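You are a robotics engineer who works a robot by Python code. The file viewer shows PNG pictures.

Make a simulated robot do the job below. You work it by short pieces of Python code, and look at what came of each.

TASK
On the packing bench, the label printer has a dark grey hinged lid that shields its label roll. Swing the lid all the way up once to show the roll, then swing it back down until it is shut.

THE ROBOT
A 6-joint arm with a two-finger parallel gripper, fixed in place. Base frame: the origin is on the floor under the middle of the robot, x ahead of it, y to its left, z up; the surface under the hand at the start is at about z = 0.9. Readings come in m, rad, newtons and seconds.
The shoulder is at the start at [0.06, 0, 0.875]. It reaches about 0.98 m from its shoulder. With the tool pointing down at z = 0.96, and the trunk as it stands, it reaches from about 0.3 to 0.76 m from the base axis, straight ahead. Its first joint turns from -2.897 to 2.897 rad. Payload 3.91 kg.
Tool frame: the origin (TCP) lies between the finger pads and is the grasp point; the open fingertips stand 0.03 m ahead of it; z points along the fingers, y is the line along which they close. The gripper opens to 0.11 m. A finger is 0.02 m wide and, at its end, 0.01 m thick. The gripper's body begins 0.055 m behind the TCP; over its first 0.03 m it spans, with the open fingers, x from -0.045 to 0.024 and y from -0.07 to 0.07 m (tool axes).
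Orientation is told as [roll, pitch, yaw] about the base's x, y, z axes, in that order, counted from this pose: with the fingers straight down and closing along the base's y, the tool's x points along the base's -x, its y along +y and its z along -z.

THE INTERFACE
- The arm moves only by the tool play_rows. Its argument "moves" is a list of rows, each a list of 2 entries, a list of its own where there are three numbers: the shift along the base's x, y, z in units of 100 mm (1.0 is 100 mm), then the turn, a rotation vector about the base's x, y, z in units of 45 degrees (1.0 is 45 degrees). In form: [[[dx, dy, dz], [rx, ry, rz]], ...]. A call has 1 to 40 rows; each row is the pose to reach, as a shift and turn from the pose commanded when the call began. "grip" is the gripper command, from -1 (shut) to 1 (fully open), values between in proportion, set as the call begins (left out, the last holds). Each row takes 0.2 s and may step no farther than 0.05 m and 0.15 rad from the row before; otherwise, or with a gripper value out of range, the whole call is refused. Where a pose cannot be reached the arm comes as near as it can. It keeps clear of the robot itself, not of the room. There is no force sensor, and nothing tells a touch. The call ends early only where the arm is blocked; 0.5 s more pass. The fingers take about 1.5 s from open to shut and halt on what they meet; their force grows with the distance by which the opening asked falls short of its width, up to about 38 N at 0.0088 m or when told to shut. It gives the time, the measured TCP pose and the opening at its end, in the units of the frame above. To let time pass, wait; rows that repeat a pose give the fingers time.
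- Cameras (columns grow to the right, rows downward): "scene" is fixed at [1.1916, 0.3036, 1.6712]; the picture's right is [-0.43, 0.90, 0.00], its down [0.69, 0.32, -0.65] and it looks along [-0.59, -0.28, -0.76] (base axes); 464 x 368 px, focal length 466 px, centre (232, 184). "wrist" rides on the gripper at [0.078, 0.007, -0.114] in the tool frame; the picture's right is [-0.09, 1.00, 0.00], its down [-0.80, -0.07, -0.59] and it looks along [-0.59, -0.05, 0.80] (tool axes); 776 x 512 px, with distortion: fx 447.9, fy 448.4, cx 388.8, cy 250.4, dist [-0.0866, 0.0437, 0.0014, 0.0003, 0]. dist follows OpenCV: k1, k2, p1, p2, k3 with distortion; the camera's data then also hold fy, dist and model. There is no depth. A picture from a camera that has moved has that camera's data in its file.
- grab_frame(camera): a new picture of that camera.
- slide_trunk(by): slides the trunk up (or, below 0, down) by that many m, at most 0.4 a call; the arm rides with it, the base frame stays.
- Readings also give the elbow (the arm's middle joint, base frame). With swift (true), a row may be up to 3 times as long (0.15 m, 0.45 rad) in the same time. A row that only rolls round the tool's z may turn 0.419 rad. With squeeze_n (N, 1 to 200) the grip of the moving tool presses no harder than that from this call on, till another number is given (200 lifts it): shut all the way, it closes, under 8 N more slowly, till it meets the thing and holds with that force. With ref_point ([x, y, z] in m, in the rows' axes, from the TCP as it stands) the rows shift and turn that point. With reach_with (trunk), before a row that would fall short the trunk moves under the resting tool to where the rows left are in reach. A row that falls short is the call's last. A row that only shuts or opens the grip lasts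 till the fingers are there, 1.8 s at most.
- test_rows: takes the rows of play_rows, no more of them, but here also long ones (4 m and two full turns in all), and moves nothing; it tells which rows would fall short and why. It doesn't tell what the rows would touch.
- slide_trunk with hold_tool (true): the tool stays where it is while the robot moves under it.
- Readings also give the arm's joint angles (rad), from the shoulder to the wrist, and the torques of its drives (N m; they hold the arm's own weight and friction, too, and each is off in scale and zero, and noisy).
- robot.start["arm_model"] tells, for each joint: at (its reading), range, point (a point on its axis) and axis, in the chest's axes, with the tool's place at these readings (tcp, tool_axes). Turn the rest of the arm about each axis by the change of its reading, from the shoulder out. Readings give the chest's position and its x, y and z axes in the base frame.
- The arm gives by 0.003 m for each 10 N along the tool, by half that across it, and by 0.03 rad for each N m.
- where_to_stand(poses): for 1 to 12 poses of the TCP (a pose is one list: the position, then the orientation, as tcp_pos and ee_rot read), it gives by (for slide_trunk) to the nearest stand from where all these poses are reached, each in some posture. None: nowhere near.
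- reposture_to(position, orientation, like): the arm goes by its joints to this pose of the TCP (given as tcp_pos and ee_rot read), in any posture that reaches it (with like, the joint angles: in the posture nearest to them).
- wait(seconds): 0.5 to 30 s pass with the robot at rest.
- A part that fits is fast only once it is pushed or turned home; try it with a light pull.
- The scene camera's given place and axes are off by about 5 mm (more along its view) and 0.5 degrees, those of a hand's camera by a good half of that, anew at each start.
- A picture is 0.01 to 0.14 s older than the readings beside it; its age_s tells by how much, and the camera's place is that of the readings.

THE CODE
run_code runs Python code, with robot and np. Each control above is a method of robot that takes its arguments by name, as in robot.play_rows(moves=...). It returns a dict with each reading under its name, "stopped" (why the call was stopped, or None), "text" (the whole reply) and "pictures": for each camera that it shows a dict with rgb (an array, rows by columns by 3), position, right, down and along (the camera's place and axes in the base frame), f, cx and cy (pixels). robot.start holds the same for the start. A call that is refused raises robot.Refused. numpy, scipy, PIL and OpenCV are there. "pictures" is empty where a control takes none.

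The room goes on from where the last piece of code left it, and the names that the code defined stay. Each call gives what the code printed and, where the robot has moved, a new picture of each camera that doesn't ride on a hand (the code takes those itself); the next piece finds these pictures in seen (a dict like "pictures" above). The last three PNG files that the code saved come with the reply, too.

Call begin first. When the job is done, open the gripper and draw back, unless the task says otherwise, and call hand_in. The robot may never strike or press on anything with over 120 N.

Request:
begin()

```text
The code runs in /workdir/runs/start0.
t: 0.0
tcp_pos: [0.4482, 0.0994, 1.1995]
ee_rot: [0.001, 0.001, -0.001]
grip_width: 0.11
joint angles: [-0.251, 0.037, 0.0, 1.272, 0.0, 1.833, 0.251]
joint torques: [0.24, -8.54, -0.17, -8.48, 0.08, 0.09, 0.03]
elbow: [0.1085, 0.0136, 1.2738]
trunk travel left (down, up): [-0.3, 0.31]
chest position: [-0.0006, 0.0011, 0.8759]
chest axes: [[1.0, -0.0002, -0.0001], [0.0002, 1.0, 0.0], [0.0001, 0.0, 1.0]]
at 0 s; pictures: scene
```

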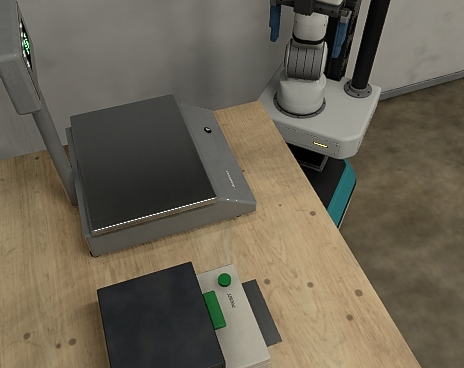

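```python
from PIL import Image
import cv2, json
print({k:v for k,v in robot.start.items() if k not in('pictures',)})
r=robot.grab_frame(camera='wrist')
p=r['pictures']['wrist']
print({k:v for k,v in p.items() if k!='rgb'})
Image.fromarray(p['rgb']).save('w0.png')
s=robot.start['pictures']['scene']
print({k:v for k,v in s.items() if k!='rgb'})
Image.fromarray(s['rgb']).resize((1392,1104),Image.LANCZOS).save('s0.png')
```

```text
{'stopped': None, 'text': 't: 0.0\ntcp_pos: [0.4482, 0.0994, 1.1995]\nee_rot: [0.001, 0.001, -0.001]\ngrip_width: 0.11\njoint angles: [-0.251, 0.037, 0.0, 1.272, 0.0, 1.833, 0.251]\njoint torques: [0.24, -8.54, -0.17, -8.48, 0.08, 0.09, 0.03]\nelbow: [0.1085, 0.0136, 1.2738]\ntrunk travel left (down, up): [-0.3, 0.31]\nchest position: [-0.0006, 0.0011, 0.8759]\nchest axes: [[1.0, -0.0002, -0.0001], [0.0002, 1.0, 0.0], [0.0001, 0.0, 1.0]]', 't': 0.0, 'tcp_pos': [0.4482, 0.0994, 1.1995], 'ee_rot': [0.001, 0.001, -0.001], 'grip_width': 0.11, 'joint angles': [-0.251, 0.037, 0.0, 1.272, 0.0, 1.833, 0.251], 'joint torques': [0.24, -8.54, -0.17, -8.48, 0.08, 0.09, 0.03], 'elbow': [0.1085, 0.0136, 1.2738], 'trunk travel left (down, up)': [-0.3, 0.31], 'chest position': [-0.0006, 0.0011, 0.8759], 'chest axes': [[1.0, -0.0002, -0.0001], [0.0002, 1.0, 0.0], [0.0001, 0.0, 1.0]], 'arm_model': {'at': [-0.25115, 0.03718, 0.0, 1.27235, 0.0, 1.83207, 0.25133], 'range': [[-2.86234, 2.86234], [-1.46608, 2.05949], [0.0, 0.0], [0.03491, 2.56563], [-2.86234, 2.86234], [-2.00713, 2.00713], [-3.00197, 3.00197]], 'point': [[0.06, 0.0, -0.1598], [0.0599, 0.0, 0.0002], [0.0643, 0.0011, 0.1201], [0.1109, 0.013, 0.3985], [0.2122, 0.039, 0.4656], [0.4477, 0.0994, 0.5306], [0.4477, 0.0994, 0.4606]], 'axis': [[0.0001, 0.0, -1.0], [-0.2485, 0.9686, 0.0], [0.0, 0.0, 0.0], [-0.2485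, 0.9686, 0.0], [0.9357, 0.2401, 0.2584], [-0.2485, 0.9686, 0.0], [0.0, 0.0, -1.0]], 'slides': [False, False, False, False, False, False, False], 'tcp': [0.4477, 0.0994, 0.3256], 'tool_axes': [[-1.0, 0.0003, 0.0], [0.0003, 1.0, 0.0], [0.0, 0.0, -1.0]]}}
{'position': array([0.3699, 0.106 , 1.3135]), 'right': array([ 8.98e-02,  9.96e-01, -5.00e-04]), 'down': array([ 0.8015, -0.0719,  0.5936]), 'along': array([ 0.5912, -0.0537, -0.8048]), 'f': 447.9, 'cx': 388.8, 'cy': 250.4, 'fy': 448.4, 'dist': array([-0.0866,  0.0437,  0.0014,  0.0003,  0.    ]), 'model': 'radial', 'age_s': 0.038}
{'position': array([1.1916, 0.3036, 1.6712]), 'right': array([-0.4262,  0.9046,  0.    ]), 'down': array([ 0.6866,  0.3235, -0.6511]), 'along': array([-0.589 , -0.2775, -0.759 ]), 'f': 466.4, 'cx': 232.0, 'cy': 184.0, 'age_s': 0.078}
at 0 s; pictures: w0.png, s0.png
```

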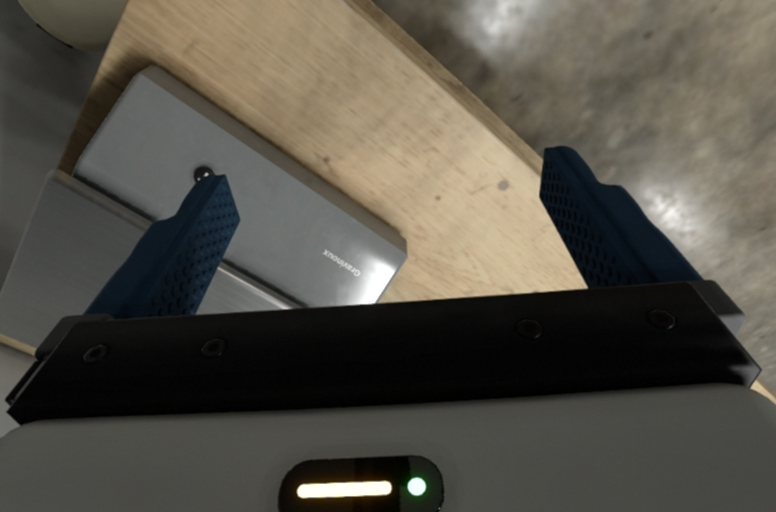

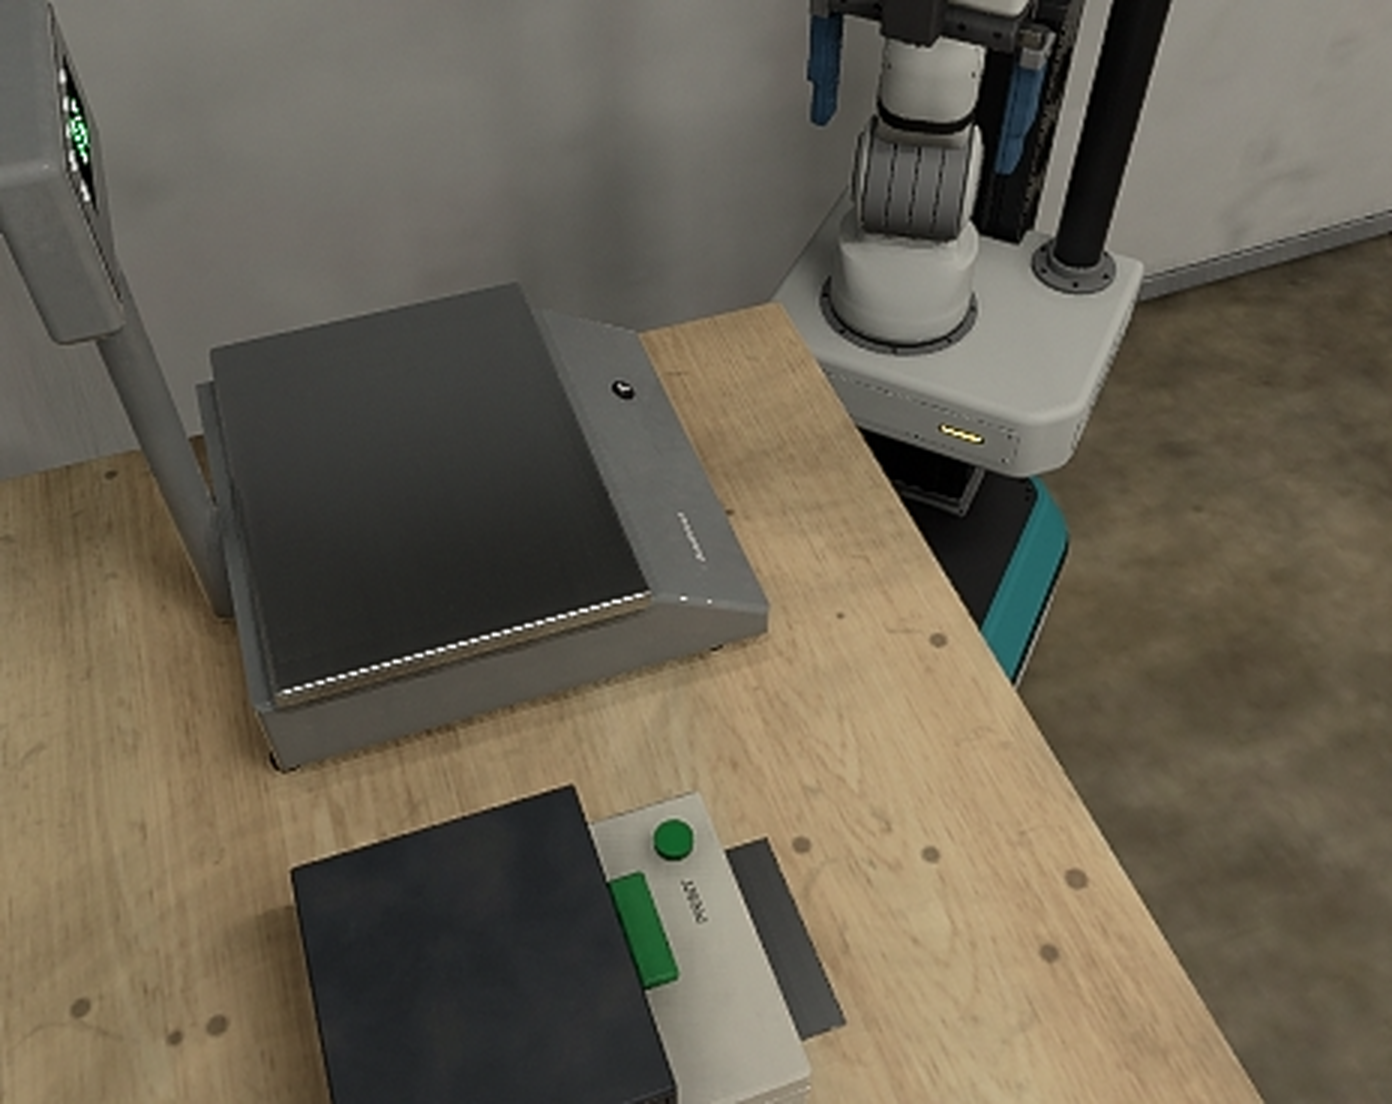

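```python
def ray(p,u,v):
    if 'dist' in p:
        K=np.array([[p['f'],0,p['cx']],[0,p['fy'],p['cy']],[0,0,1]])
        x,y=cv2.undistortPoints(np.array([[[u,v]]],float),K,np.array(p['dist']))[0,0]
    else:
        x=(u-p['cx'])/p['f'];y=(v-p['cy'])/p['f']
    d=np.array(p['along'])+x*np.array(p['right'])+y*np.array(p['down'])
    return np.array(p['position']),d/np.linalg.norm(d)
def onz(p,u,v,z):
    o,d=ray(p,u,v);return o+d*(z-o[2])/d[2]
def proj(p,X):
    X=np.atleast_2d(X)-p['position']
    c=np.stack([X@p['right'],X@p['down'],X@p['along']],1)
    if 'dist' in p:
        K=np.array([[p['f'],0,p['cx']],[0,p['fy'],p['cy']],[0,0,1]])
        return cv2.projectPoints(c,np.zeros(3),np.zeros(3),K,np.array(p['dist']))[0][:,0]
    return np.stack([p['cx']+p['f']*c[:,0]/c[:,2],p['cy']+p['f']*c[:,1]/c[:,2]],1)
def tri(obs):
    A=np.zeros((3,3));b=np.zeros(3)
    rs=[ray(*o) for o in obs]
    for o,d in rs:
        M=np.eye(3)-np.outer(d,d);A+=M;b+=M@o
    X=np.linalg.solve(A,b)
    return X,[round(float(np.linalg.norm(np.cross(X-o,d))),4) for o,d in rs]
np.set_printoptions(precision=4,suppress=True)
s0=s;w0=p
for n,(u,v) in dict(tabcorner=(780,303),edge=(1262,1104),scale=(768,630),scalefoot=(285,768)).items():
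    print(n,onz(s,u/3,v/3,0.9))
for z in(0.98,1.02,1.05,1.08):
  print(z)
  for n,(u,v) in dict(lidFL=(574,786),lidBL=(292,870),lidFR=(676,1088),tab1=(642,873),tab2=(678,977),btn=(673,838)).items():
    print('  ',n,onz(s,u/3,v/3,z))
print(tri([(s,623/3,390/3),(w0,204,174)]))
print(tri([(s,938/3,640/3),(w0,503,185)]))
print(tri([(s,840/3,615/3),(w0,437,198)]))
```

```text
tabcorner [ 0.3081 -0.0331  0.9   ]
edge [0.8192 0.4676 0.9   ]
scale [0.6363 0.0971 0.9   ]
scalefoot [ 0.8705 -0.139   0.9   ]
0.98
   lidFL [0.8436 0.0629 0.98  ]
   lidBL [ 0.9554 -0.0509  0.98  ]
   lidFR [0.9723 0.1895 0.98  ]
   tab1 [0.8758 0.1224 0.98  ]
   tab2 [0.9207 0.1657 0.98  ]
   btn [0.8494 0.1283 0.98  ]
1.02
   lidFL [0.8637 0.0768 1.02  ]
   lidBL [ 0.9691 -0.0304  1.02  ]
   lidFR [0.985  0.1961 1.02  ]
   tab1 [0.8941 0.1328 1.02  ]
   tab2 [0.9364 0.1737 1.02  ]
   btn [0.8692 0.1384 1.02  ]
1.05
   lidFL [0.8788 0.0872 1.05  ]
   lidBL [ 0.9793 -0.015   1.05  ]
   lidFR [0.9945 0.201  1.05  ]
   tab1 [0.9078 0.1407 1.05  ]
   tab2 [0.9481 0.1797 1.05  ]
   btn [0.8841 0.1461 1.05  ]
1.08
   lidFL [0.8939 0.0977 1.08  ]
   lidBL [0.9896 0.0004 1.08  ]
   lidFR [1.0041 0.206  1.08  ]
   tab1 [0.9215 0.1486 1.08  ]
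   tab2 [0.9599 0.1857 1.08  ]
   btn [0.8989 0.1537 1.08  ]
(array([ 0.5274, -0.0686,  0.9686]), [0.0, 0.0])
(array([0.5976, 0.2054, 0.9035]), [0.0017, 0.0017])
(array([0.6065, 0.1367, 0.9046]), [0.0017, 0.0017])
at 0 s; pictures: none, as the robot has not moved
```

```python
from scipy.spatial.transform import Rotation as Ro, Slerp
R0=np.diag([-1.,1,-1])
def Rm(e): return Ro.from_euler('xyz',e).as_matrix()@R0
def eul(R): return Ro.from_matrix(R@R0.T).as_euler('xyz')
st={'p':np.array(robot.start['tcp_pos']),'R':Rm(robot.start['ee_rot']),'last':robot.start}
def sync(r):
    st['p']=np.array(r['tcp_pos']);st['R']=Rm(r['ee_rot']);st['last']=r
def rows_for(poses):
    return [[list(map(float,(p-st['p'])/0.1)),list(map(float,Ro.from_matrix(R@st['R'].T).as_rotvec()/(np.pi/4)))] for p,R in poses]
def interp(p0,Ra,p1,Rb,ds=0.03,da=0.1):
    rv=Ro.from_matrix(Rb@Ra.T).as_rotvec()
    n=int(max(1,np.ceil(np.linalg.norm(p1-p0)/ds),np.ceil(np.linalg.norm(rv)/da)))
    return [(p0+(p1-p0)*t,Ro.from_rotvec(rv*t).as_matrix()@Ra) for t in np.arange(1,n+1)/n]
def show(r):
    print('t',r['t'],'tcp',r['tcp_pos'],'rot',r['ee_rot'],'w',r['grip_width'],'stop',r['stopped'])
    print('  q',r['joint angles'],'tau',r['joint torques'],'elbow',r['elbow'],'chest',r['chest position'][2])
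def play(poses,quiet=False,**kw):
    for i in range(0,len(poses),40):
        ch=poses[i:i+40]
        r=robot.play_rows(moves=rows_for(ch),**kw)
        st['last']=r
        if r['stopped']:
            print(r['text']);sync(r);return r
        st['p'],st['R']=ch[-1][0].copy(),ch[-1][1].copy()
    if not quiet:
        show(r);print('  err mm',(np.array(r['tcp_pos'])-st['p'])*1000,'rad',Ro.from_matrix(Rm(r['ee_rot'])@st['R'].T).as_rotvec())
    return r
def goto(p,R=None,ds=0.03,da=0.1,**kw):
    R=st['R'] if R is None else R
    return play(interp(st['p'],st['R'],np.array(p,float),R,ds,da),**kw)
def test(poses):
    r=robot.test_rows(moves=rows_for(poses));print(r['text']);return r
def snap(name,cam='wrist',scale=1):
    p=robot.grab_frame(camera=cam)['pictures'][cam]
    im=Image.fromarray(p['rgb'])
    if scale!=1: im=im.resize((int(im.width*scale),int(im.height*scale)),Image.LANCZOS)
    im.save(name+'.png');return p
def crop(p,box,name,scale=4,gamma=1):
    a=p['rgb']
    if gamma!=1:a=(255*(a/255.)**gamma).astype(np.uint8)
    im=Image.fromarray(a).crop(box);im.resize((im.width*scale,im.height*scale),Image.BICUBIC).save(name+'.png')
print(onz(s0,75,205,0.9))
R1=Rm([0,np.radians(-22),0])
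test([(np.array([0.66,0.16,1.25]),R1)])
goto([0.66,0.16,1.25],R1)
w1=snap('w1',scale=1.5)
```

```text
[ 0.786  -0.2515  0.9   ]
would fall short: row 1 (row 1: joint 5 at its end (1 is at the shoulder); short by 0.02 m and 0.035 rad; the last pose is in reach with the trunk moved by 0.1 m; with reach_with the robot looks for a place from which the rows are in reach)
t 2.4 tcp [0.6397, 0.1545, 1.2465] rot [0.001, -0.356, -0.001] w 0.11 stop None
  q [-0.295, 0.635, 0.0, 0.25, -0.108, 1.913, 0.241] tau [-0.02, -16.04, -0.28, -6.27, -0.05, -0.65, 0.09] elbow [0.3181, 0.0791, 1.1733] chest 0.8751
  err mm [-20.3  -5.5  -3.5] rad [ 0.0009  0.028  -0.0006]
at 2 s; pictures: scene, w1.png
```

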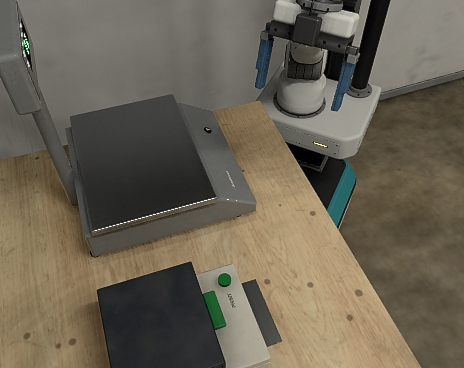

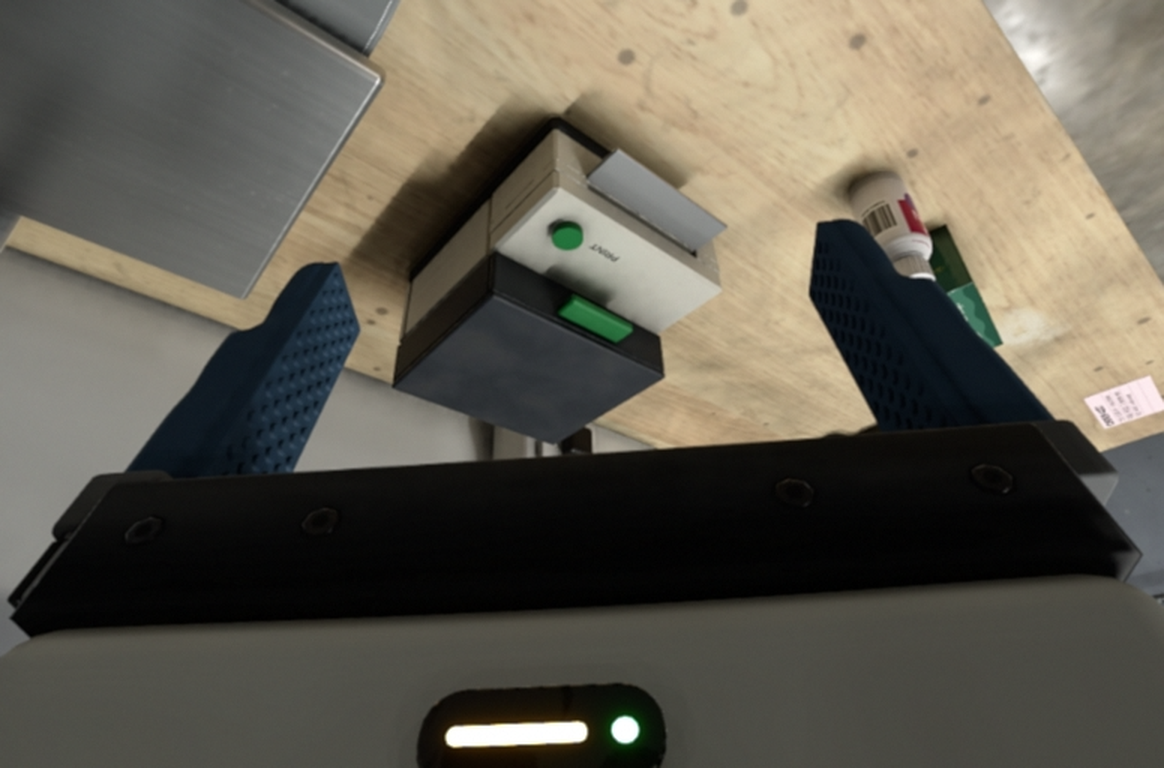

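```python
print(st['last']['text'])
sync(st['last'])
crop(w1,(250,60,500,310),'c1',5,0.7)
s1=seen['scene']
crop(s1,(85,240,295,368),'c2',6,0.7)
```

```text
t: 2.4
tcp_pos: [0.6397, 0.1545, 1.2465]
ee_rot: [0.001, -0.356, -0.001]
grip_width: 0.11
joint angles: [-0.295, 0.635, 0.0, 0.25, -0.108, 1.913, 0.241]
joint torques: [-0.02, -16.04, -0.28, -6.27, -0.05, -0.65, 0.09]
elbow: [0.3181, 0.0791, 1.1733]
out of reach, approached as far as the arm can: row 8 (row 8: the arm is stretched; short by 0.02 m and 0.035 rad)
joints allow a turn about the tool's z of: [2.618, -3.142]
trunk travel left (down, up): [-0.3, 0.31]
chest position: [-0.0005, 0.0006, 0.8751]
chest axes: [[1.0, -0.0002, 0.0001], [0.0002, 1.0, 0.0], [-0.0001, 0.0, 1.0]]
at 2 s; pictures: c1.png, c2.png
```

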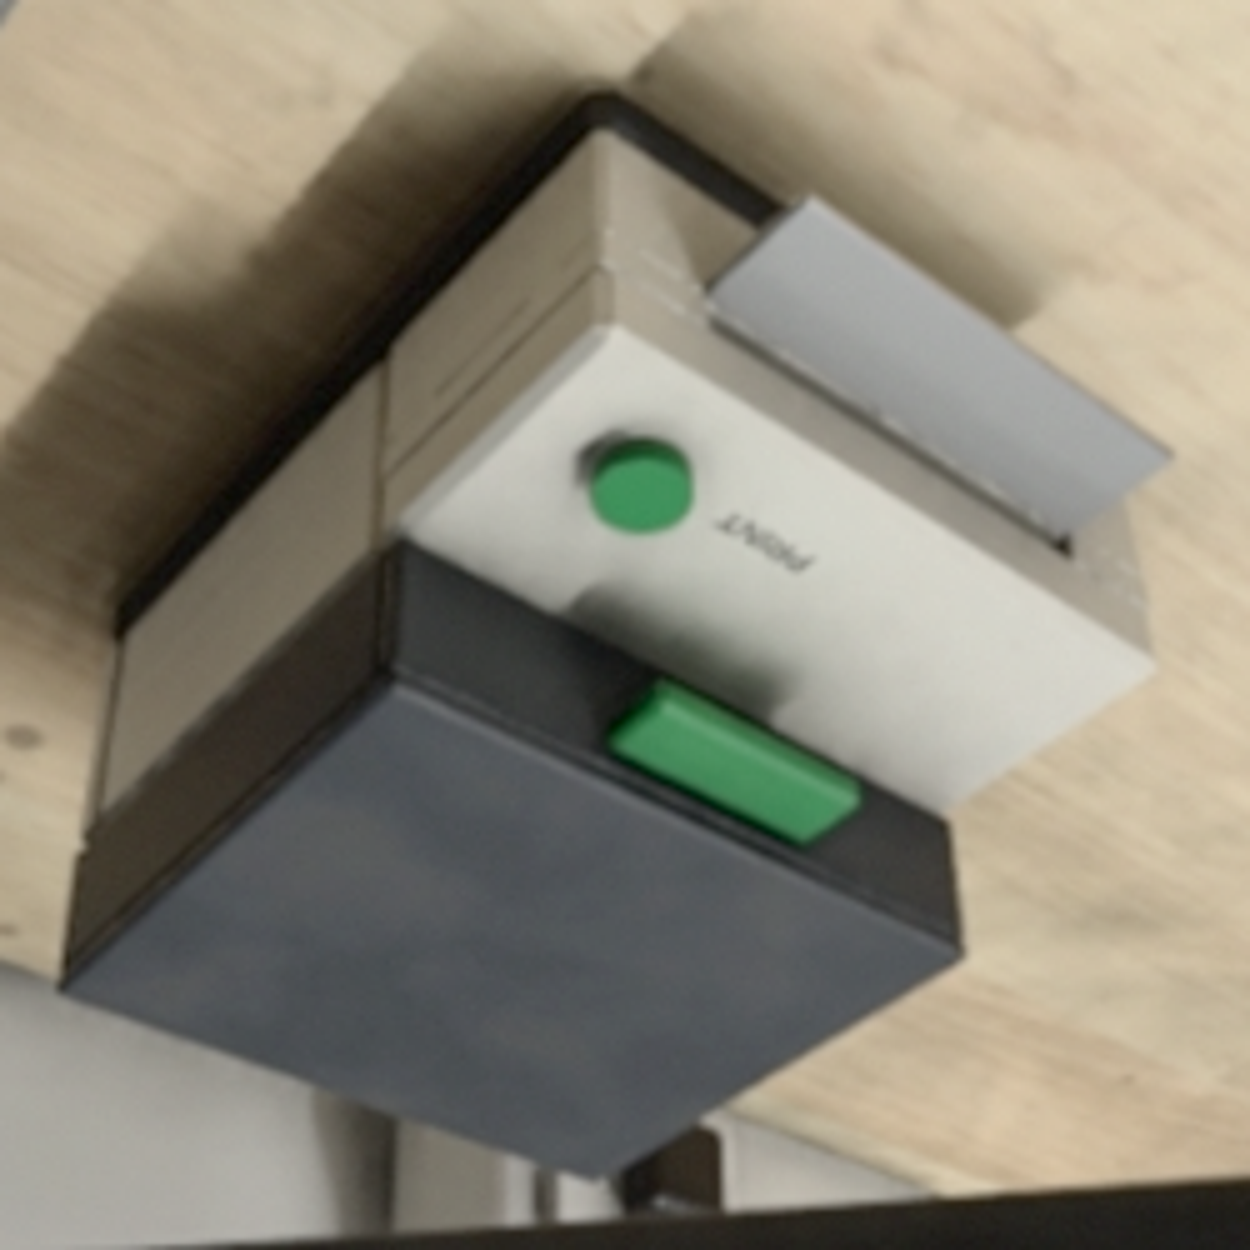

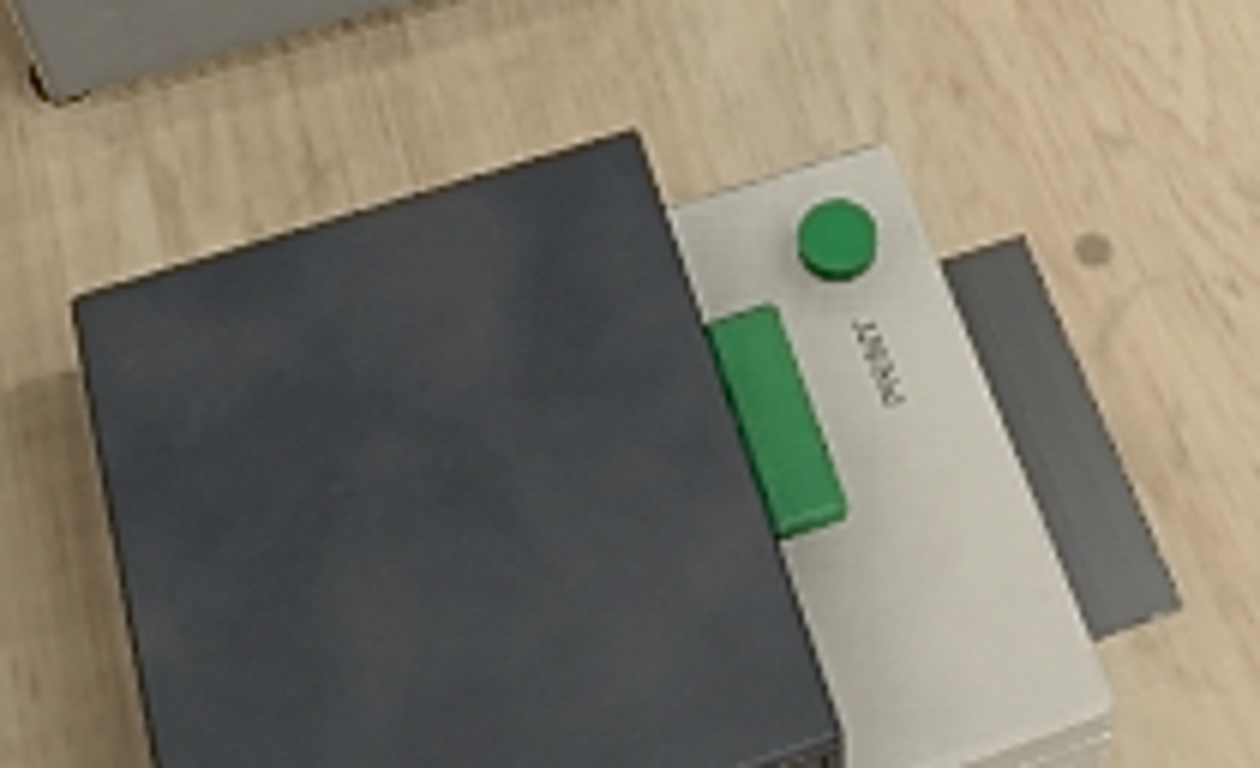

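```python
def cw(u,v): return (w1,250+u/5-0.5,60+v/5-0.5)
def cs(u,v): return (s1,85+u/6-0.5,240+v/6-0.5)
pts=dict(lidFL=[cw(392,678),cs(636,129)],lidBL=[cw(60,990),cs(73,300)],lidFR=[cw(964,955),cs(840,730)],
 tabFL=[cw(660,702),cs(775,305)],tabFR=[cw(860,803),cs(843,508)],tabBL=[cw(610,745),cs(706,323)],tabBR=[cw(805,845),cs(776,527)],
 btn=[cw(641,492),cs(837,235)],bodyFL=[cw(612,326),cs(888,145)],bodyFR=[cw(1155,665),cs(1110,700)],trayL=[cw(812,195),cs(1024,236)],trayR=[cw(1172,457),cs(1182,604)])
P={}
for k,o in pts.items():
    P[k],e=tri(o);print(k,P[k],e)
a=P['lidFR']-P['lidFL'];print(a,np.linalg.norm(a),np.degrees(np.arctan2(a[1],a[0])))
b=P['lidBL']-P['lidFL'];print(b,np.linalg.norm(b),np.degrees(np.arctan2(b[1],b[0])))
print(robot.start['arm_model'])
```

```text
lidFL [0.8674 0.0784 1.0293] [0.0004, 0.0004]
lidBL [ 0.9724 -0.0258  1.0297] [0.0009, 0.0009]
lidFR [0.9865 0.1959 1.029 ] [0.0003, 0.0003]
tabFL [0.8931 0.1314 1.0196] [0.0004, 0.0004]
tabFR [0.9347 0.172  1.0195] [0.0007, 0.0007]
tabBL [0.9055 0.1186 1.0205] [0.0003, 0.0003]
tabBR [0.9467 0.1593 1.0213] [0.0002, 0.0002]
btn [0.8558 0.1312 0.9946] [0.0002, 0.0002]
bodyFL [0.8194 0.1294 0.9852] [0.0002, 0.0002]
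bodyFR [0.9371 0.245  0.9834] [0.0001, 0.0001]
trayL [0.8146 0.1703 0.957 ] [0.0003, 0.0003]
trayR [0.8959 0.2498 0.9566] [0.0003, 0.0003]
[ 0.1191  0.1175 -0.0003] 0.16734176880886079 44.615210147975475
[ 0.105  -0.1042  0.0004] 0.14789439376993205 -44.79392921674571
{'at': [-0.25115, 0.03718, 0.0, 1.27235, 0.0, 1.83207, 0.25133], 'range': [[-2.86234, 2.86234], [-1.46608, 2.05949], [0.0, 0.0], [0.03491, 2.56563], [-2.86234, 2.86234], [-2.00713, 2.00713], [-3.00197, 3.00197]], 'point': [[0.06, 0.0, -0.1598], [0.0599, 0.0, 0.0002], [0.0643, 0.0011, 0.1201], [0.1109, 0.013, 0.3985], [0.2122, 0.039, 0.4656], [0.4477, 0.0994, 0.5306], [0.4477, 0.0994, 0.4606]], 'axis': [[0.0001, 0.0, -1.0], [-0.2485, 0.9686, 0.0], [0.0, 0.0, 0.0], [-0.2485, 0.9686, 0.0], [0.9357, 0.2401, 0.2584], [-0.2485, 0.9686, 0.0], [0.0, 0.0, -1.0]], 'slides': [False, False, False, False, False, False, False], 'tcp': [0.4477, 0.0994, 0.3256], 'tool_axes': [[-1.0, 0.0003, 0.0], [0.0003, 1.0, 0.0], [0.0, 0.0, -1.0]]}
at 2 s; pictures: none, as the robot has not moved
```

```python
for z in (0.68,0.715):
  print(z,[onz(s0,u/3,v/3,z) for u,v in [(1070,420),(1030,415),(830,345),(1140,265),(897,315)]])
o,d=ray(s0,120/3,325/3)
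for z in(1.15,1.2,1.25,1.3): print(z,onz(s0,120/3,325/3,z),onz(s0,60/3,342/3,z),onz(s0,100/3,340/3,z))
AM=robot.start['arm_model']
qa=np.array(AM['at']);AP=np.array(AM['point']);AX=np.array(AM['axis']);RG=np.array(AM['range'])
def fk(q,cz):
    R=np.eye(3);t=np.zeros(3);pts=[]
    for i in range(7):
        pts.append(R@AP[i]+t)
        if i==2: continue
        Ri=Ro.from_rotvec(AX[i]/np.linalg.norm(AX[i])*(q[i]-qa[i])).as_matrix()
        t=t+R@(AP[i]-Ri@AP[i]);R=R@Ri
    c=np.array([0,0,cz])
    return R@np.array(AM['tcp'])+t+c,R@np.array(AM['tool_axes']).T,np.array(pts)+c
print(fk(st['last']['joint angles'],0.8751)[0],st['p'])
from scipy.optimize import least_squares
idx=[0,1,3,4,5,6]
def ik(p,R,cz,q0):
    def f(x):
        q=np.zeros(7);q[idx]=x;pp,RR,_=fk(q,cz)
        return np.r_[pp-p,0.2*Ro.from_matrix(RR@R.T).as_rotvec()]
    lo=RG[idx,0].copy();hi=RG[idx,1].copy();lo[2]=0.27
    s=least_squares(f,np.clip(np.array(q0)[idx],lo+1e-3,hi-1e-3),bounds=(lo,hi))
    q=np.zeros(7);q[idx]=s.x;return q,np.linalg.norm(s.fun)
def Rt(az,dn,roll=0):
    # az azimuth deg, dn pitch below horizontal deg; roll 0: camera underneath
    return Ro.from_euler('z',az,degrees=True).as_matrix()@Rm([0,-np.radians(90-dn),0])@Ro.from_euler('z',roll,degrees=True).as_matrix()
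for roll in(0,90,-90):
  R=Rt(-25,30,roll);print(roll,R[:,0],R[:,1],ik(np.array([0.905,0.16,1.037]),R,1.1,st['last']['joint angles']))
```

```text
0.68 [array([0.1008, 0.2095, 0.68  ]), array([0.111 , 0.1707, 0.68  ]), array([ 0.0976, -0.0535,  0.68  ]), array([-0.1794,  0.2136,  0.68  ]), array([ 0.0204, -0.0056,  0.68  ])]
0.715 [array([0.1393, 0.2128, 0.715 ]), array([0.1491, 0.1754, 0.715 ]), array([ 0.1362, -0.0409,  0.715 ]), array([-0.131 ,  0.2168,  0.715 ]), array([0.0618, 0.0053, 0.715 ])]
1.15 [ 0.7728 -0.2567  1.15  ] [ 0.7988 -0.2775  1.15  ] [ 0.7879 -0.2582  1.15  ]
1.2 [ 0.813  -0.2029  1.2   ] [ 0.8365 -0.2217  1.2   ] [ 0.8266 -0.2043  1.2   ]
1.25 [ 0.8532 -0.1492  1.25  ] [ 0.8742 -0.166   1.25  ] [ 0.8654 -0.1504  1.25  ]
1.3 [ 0.8934 -0.0954  1.3   ] [ 0.9119 -0.1102  1.3   ] [ 0.9041 -0.0965  1.3   ]
[0.6386 0.154  1.2463] [0.6397 0.1545 1.2465]
0 [-0.4532  0.2113 -0.866 ] [0.4226 0.9063 0.    ] (array([-0.331 ,  1.0779,  0.    ,  0.9139, -1.2471,  0.6869,  1.6106]), np.float64(3.6511249810913916e-13))
90 [ 0.4226  0.9063 -0.    ] [ 0.4532 -0.2113  0.866 ] (array([-0.3274,  1.1104,  0.    ,  0.8162, -1.098 ,  0.7247,  3.002 ]), np.float64(0.01330934605877691))
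-90 [-0.4226 -0.9063 -0.    ] [-0.4532  0.2113 -0.866 ] (array([-0.331 ,  1.0779,  0.    ,  0.9139, -1.2471,  0.6869,  0.0398]), np.float64(2.5219397062253505e-09))
at 2 s; pictures: none, as the robot has not moved
```

```python
r=robot.slide_trunk(by=0.25,hold_tool=True);show(r);sync(r)
R2=Rt(-25,48,0)
ps=interp(st['p'],st['R'],np.array([0.66,0.05,1.27]),R2)
test(ps)
play(ps)
w2=snap('w2',scale=1.5)
```

```text
t 6.4 tcp [0.6388, 0.153, 1.2452] rot [0.001, -0.356, -0.001] w 0.11 stop None
  q [-0.295, 0.321, 0.0, 1.494, -0.122, 0.988, 0.346] tau [0.36, -13.99, -0.19, -9.65, 0.02, -0.37, 0.0] elbow [0.2127, 0.0457, 1.4904] chest 1.1225
every row is in reach
t 8.1 tcp [0.6594, 0.0491, 1.27] rot [0.004, -0.735, -0.436] w 0.11 stop None
  q [-0.222, 0.218, 0.0, 1.677, -0.649, 0.737, 1.033] tau [-0.27, -12.14, -0.13, -9.77, -0.39, -0.46, 0.03] elbow [0.1782, 0.0293, 1.506] chest 1.1224
  err mm [-0.6 -0.9  0. ] rad [ 0.0019 -0.003   0.003 ]
at 8 s; pictures: scene, w2.png
```

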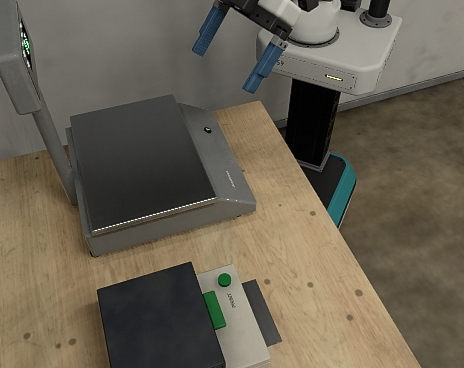

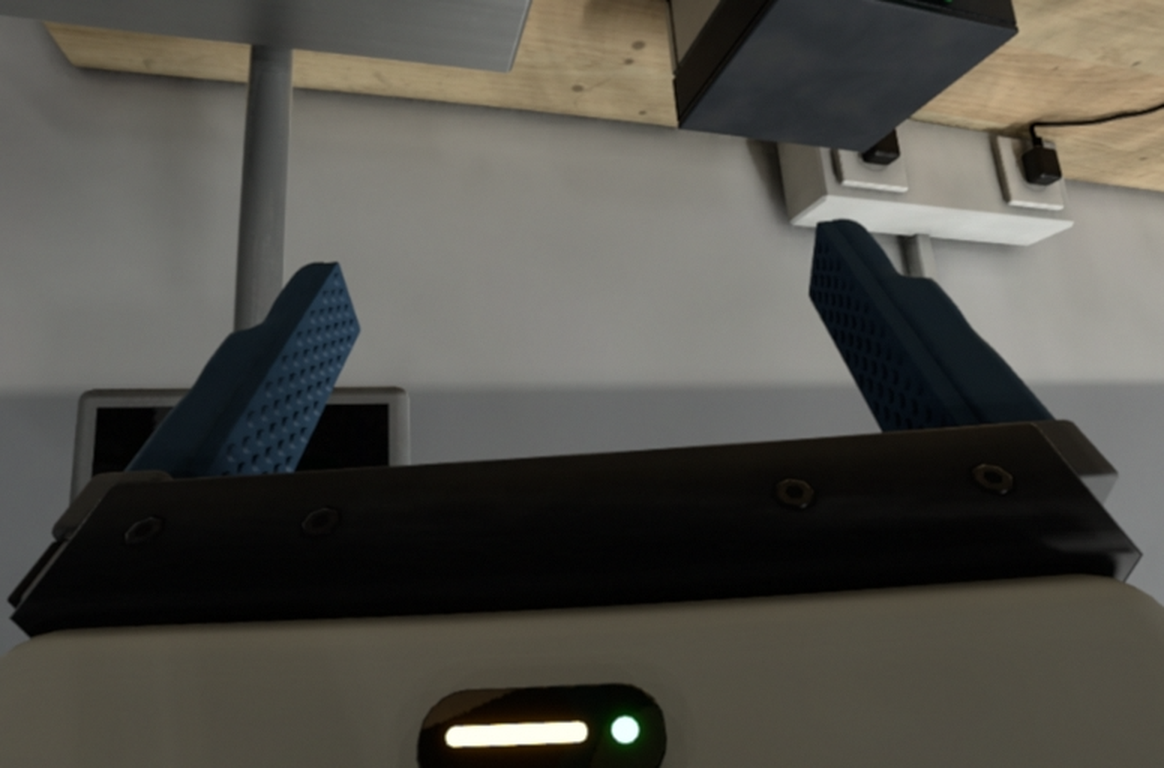

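```python
print('display corner',tri([(w2,408/1.5,388/1.5),(s0,120/3,325/3)]))
print('lidBL',tri([(w2,679/1.5,127/1.5),cs(73,300),cw(60,990)]))
print('lidBR',tri([(w2,861/1.5,151/1.5),cw(597,1180)]))
print('platter corner',tri([(w2,510/1.5,70/1.5),(w1,245/1.5,296/1.5),(s0,277/3,695/3)]))
R3=Rt(5,28,-90)
ps=interp(st['p'],st['R'],np.array([0.72,0.05,1.22]),R3)+interp(np.array([0.72,0.05,1.22]),R3,np.array([0.79,0.0,1.13]),R3)
t=test(ps)
if 'every row' in t['text']:
    play(ps)
    w3=snap('w3',scale=1.5)
```

```text
display corner (array([ 0.838 , -0.1687,  1.2253]), [0.0051, 0.0051])
lidBL (array([ 0.9721, -0.0249,  1.0286]), [0.0027, 0.0022, 0.0007])
lidBR (array([1.1017, 0.0923, 1.0217]), [0.0015, 0.0015])
platter corner (array([ 0.8763, -0.1096,  1.004 ]), [0.0026, 0.0003, 0.0028])
would fall short: row 20, 21, 22, 23, 24, 25 (row 20: joint 4 at its end (1 is at the shoulder); short by 0.003 m and 0.052 rad; another posture of the arm reaches the last pose; with reach_with the robot looks for a place from which the rows are in reach)
at 8 s; pictures: scene
```

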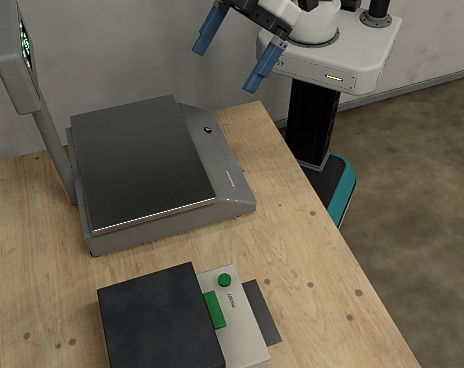

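```python
def chk(ps,cz=None,every=1):
    q=np.array(st['last']['joint angles']);cz=st['last']['chest position'][2] if cz is None else cz
    for i,(p,R) in enumerate(ps):
        q,e=ik(p,R,cz,q)
        if i%every==0 or i==len(ps)-1: print(i,p,np.round(q[idx],2),round(e,4))
def path(*wps,ds=0.03,da=0.1):
    out=[];p,R=st['p'],st['R']
    for p1,R1 in wps:
        p1=np.array(p1,float);out+=interp(p,R,p1,R1,ds,da);p,R=p1,R1
    return out
R3=Rt(0,42,-90)
ps=path(([0.72,0.05,1.23],R3),([0.81,0.0,1.13],R3))
chk(ps,every=3)
t=test(ps)
if 'every row' in t['text']:
    play(ps)
    w3=snap('w3',scale=1.5)
```

```text
0 [0.663 0.05  1.268] [-0.22  0.22  1.68 -0.67  0.72  0.96] 0.0
3 [0.672 0.05  1.262] [-0.21  0.23  1.71 -0.73  0.63  0.73] 0.0
6 [0.681 0.05  1.256] [-0.2   0.24  1.73 -0.76  0.55  0.48] 0.0
9 [0.69 0.05 1.25] [-0.18  0.25  1.74 -0.76  0.46  0.2 ] 0.0
12 [0.699 0.05  1.244] [-0.16  0.26  1.74 -0.7   0.38 -0.15] 0.0
15 [0.708 0.05  1.238] [-0.13  0.28  1.73 -0.56  0.33 -0.58] 0.0
18 [0.717 0.05  1.232] [-0.11  0.31  1.71 -0.33  0.3  -1.09] 0.0
21 [0.756 0.03  1.19 ] [-0.06  0.43  1.64 -0.17  0.24 -1.37] 0.0
24 [0.81 0.   1.13] [-0.    0.62  1.5  -0.    0.19 -1.57] 0.0
every row is in reach
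t 13.5 tcp [0.8112, 0.0013, 1.1307] rot [-0.838, -0.001, 1.569] w 0.11 stop None
  q [-0.002, 0.618, 0.0, 1.494, -0.012, 0.192, -1.557] tau [-0.18, -17.83, -0.1, -8.87, -0.01, -1.31, 0.05] elbow [0.3216, 0.0014, 1.4283] chest 1.1225
  err mm [1.2 1.3 0.7] rad [ 0.001  -0.0002 -0.0018]
at 13 s; pictures: scene, w3.png
```

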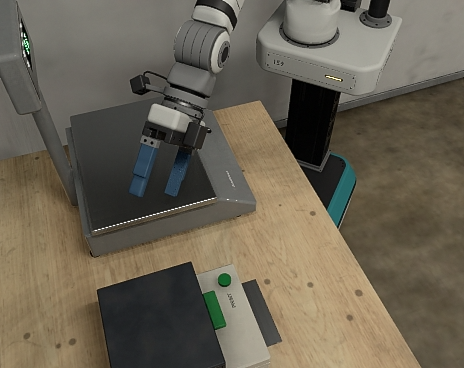

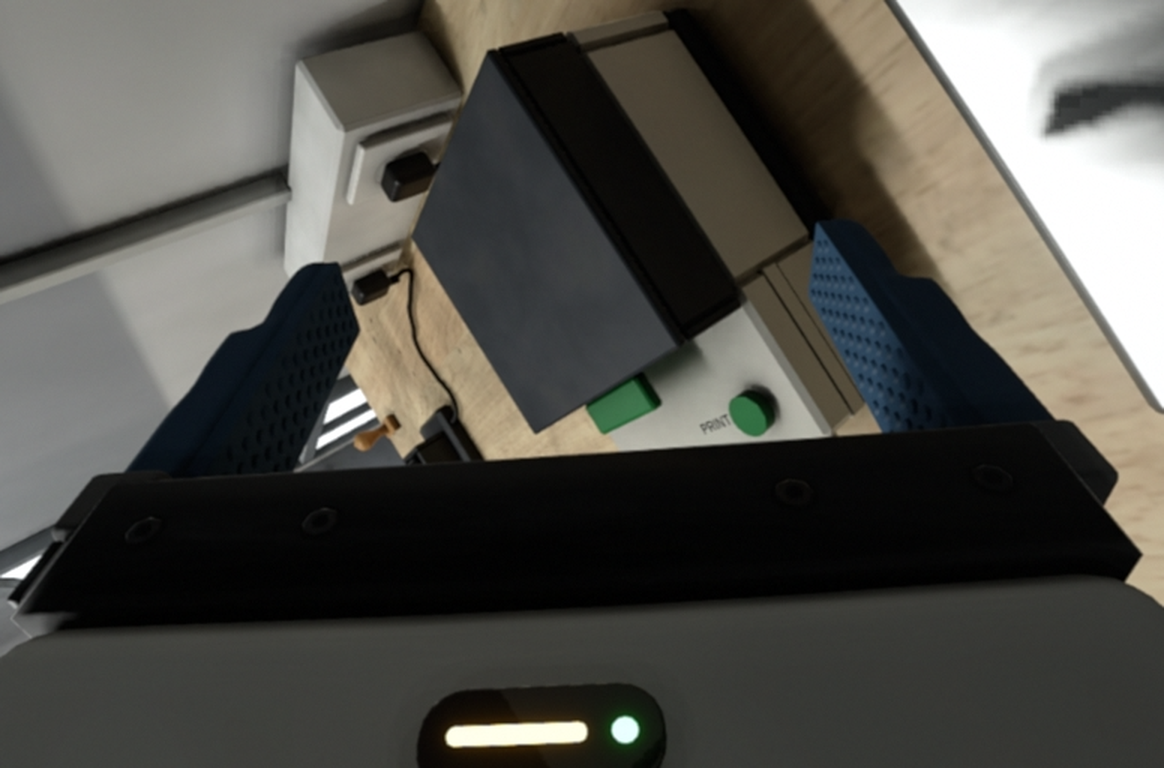

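```python
crop(w3,(300,0,560,300),'c1',4,0.55)
crop(w3,(370,190,530,300),'c2',8,0.6)
A=np.array([np.cos(np.radians(44.9)),np.sin(np.radians(44.9)),0]);N=np.array([-A[1],A[0],0]);Z=np.array([0,0,1.])
O=(P['lidFL']+P['lidFR'])/2;O[2]=0
def pf(X): return np.array([(X-O)@A,(X-O)@N,X[2]])
def wf(a,n,z): return O+a*A+n*N+z*Z
def ona(p,u,v,a):
    o,d=ray(p,u,v);t=(a-(o-O)@A)/(d@A);return pf(o+t*d)
for k in P: print(k,pf(P[k]),proj(w3,P[k])*1.5)
```

```text
lidFL [-0.0837  0.0004  1.0293] [[698.5293 352.9118]]
lidBL [-0.0829 -0.1475  1.0297] [[505.1599  55.4697]]
lidFR [ 0.0837 -0.0004  1.029 ] [[547.4616 436.7918]]
tabFL [-0.028   0.0198  1.0196] [[669.0191 414.6613]]
tabFR [0.0301 0.0192 1.0195] [[614.2976 438.3127]]
tabBL [-0.0283  0.002   1.0205] [[648.3376 383.9872]]
tabBR [0.0296 0.0017 1.0213] [[595.5618 413.0294]]
btn [-0.0547  0.046   0.9946] [[764.5497 423.0095]]
bodyFL [-0.0817  0.0704  0.9852] [[845.5401 445.7316]]
bodyFR [0.0833 0.0693 0.9834] [[658.2493 492.7229]]
trayL [-0.0562  0.1028  0.957 ] [[872.4707 482.5063]]
trayR [0.0575 0.1017 0.9566] [[734.3229 507.616 ]]
at 13 s; pictures: c1.png, c2.png
```

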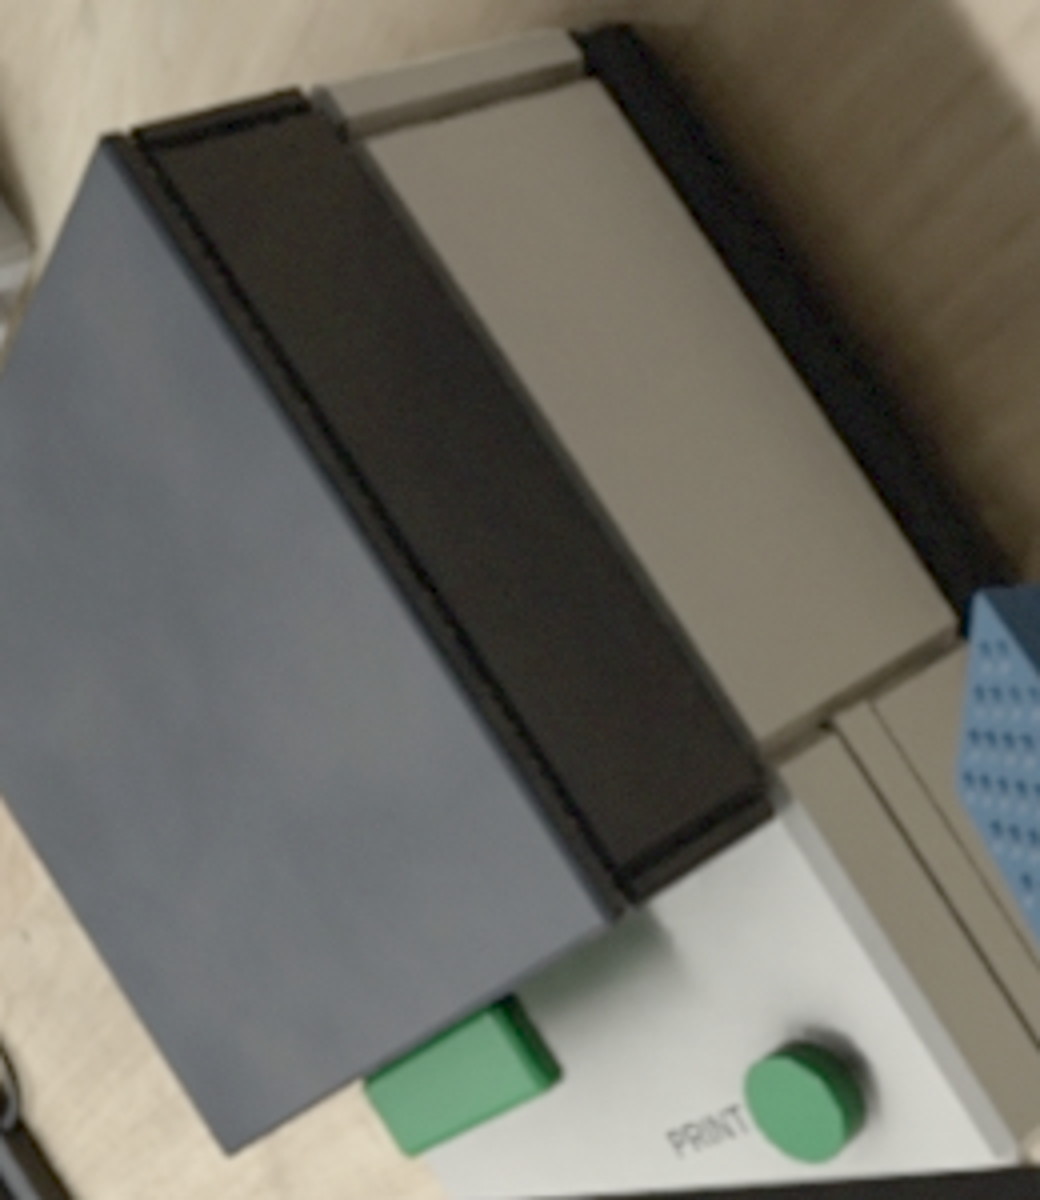

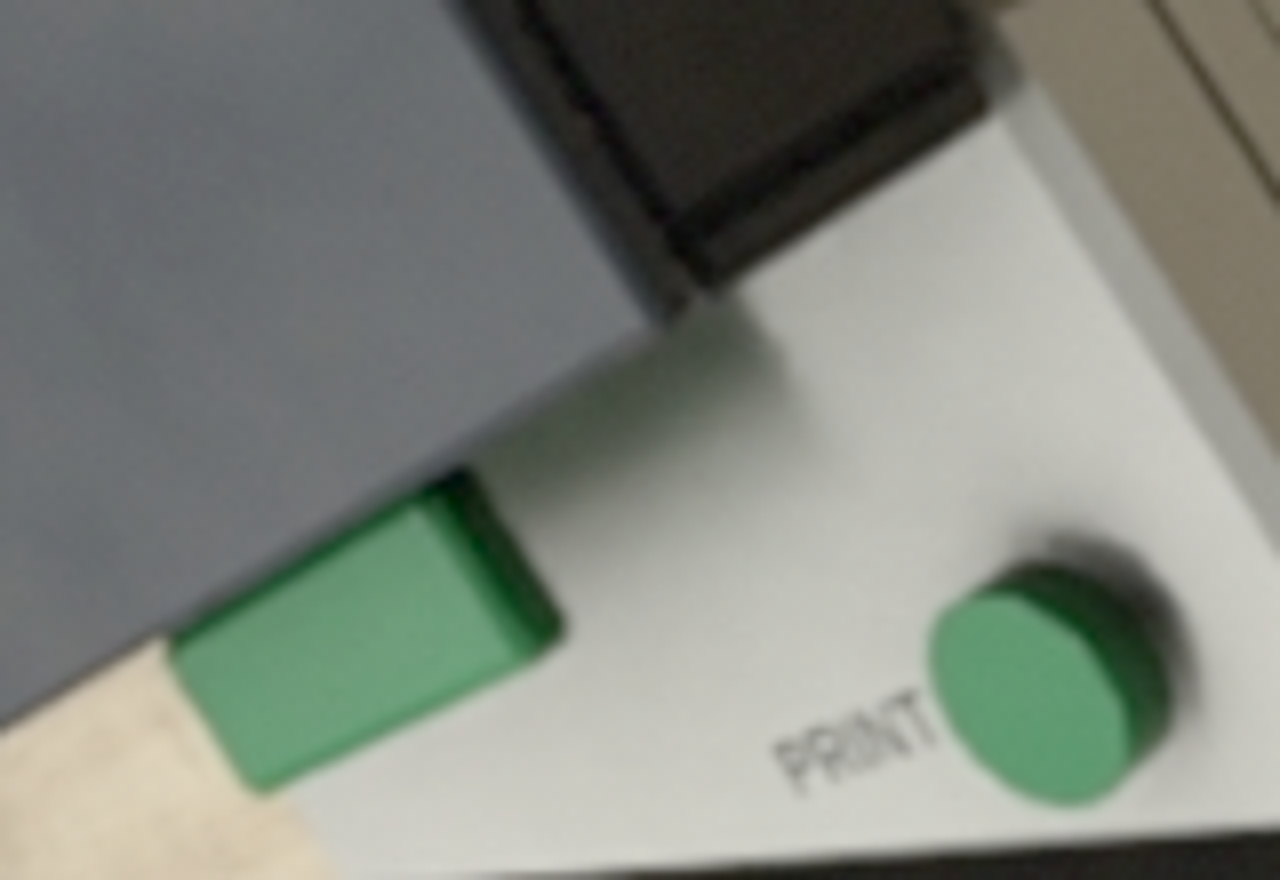

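```python
s3=seen['scene'];r3=st['last']
R4=Rt(-25,30,-90)
ps=path(([0.78,0.08,1.16],Rt(-12,42,-90)),([0.83,0.195,1.09],R4))
chk(ps,every=3)
t=test(ps)
if 'every row' in t['text']:
    play(ps)
    r4=st['last']
    w4=snap('w4',scale=1.5)
    s4=snap('s4','scene',3)
```

```text
0 [0.8025 0.02   1.1375] [-0.05  0.59  1.52 -0.37  0.21 -1.14] 0.0
3 [0.78 0.08 1.16] [-0.19  0.55  1.53 -0.86  0.39 -0.47] 0.0
6 [0.81  0.149 1.118] [-0.34  0.72  1.4  -1.29  0.57  0.1 ] 0.0
8 [0.83  0.195 1.09 ] [-0.42  0.87  1.24 -1.37  0.73  0.25] 0.0
every row is in reach
t 15.7 tcp [0.8296, 0.1961, 1.0914] rot [-1.047, 0.002, 1.132] w 0.11 stop None
  q [-0.421, 0.871, 0.0, 1.239, -1.363, 0.735, 0.246] tau [0.1, -20.44, -0.09, -9.01, -0.54, 0.26, -0.01] elbow [0.363, 0.1353, 1.3507] chest 1.1225
  err mm [-0.4  1.1  1.4] rad [-0.0017  0.001  -0.0025]
at 16 s; pictures: scene, w4.png, s4.png
```

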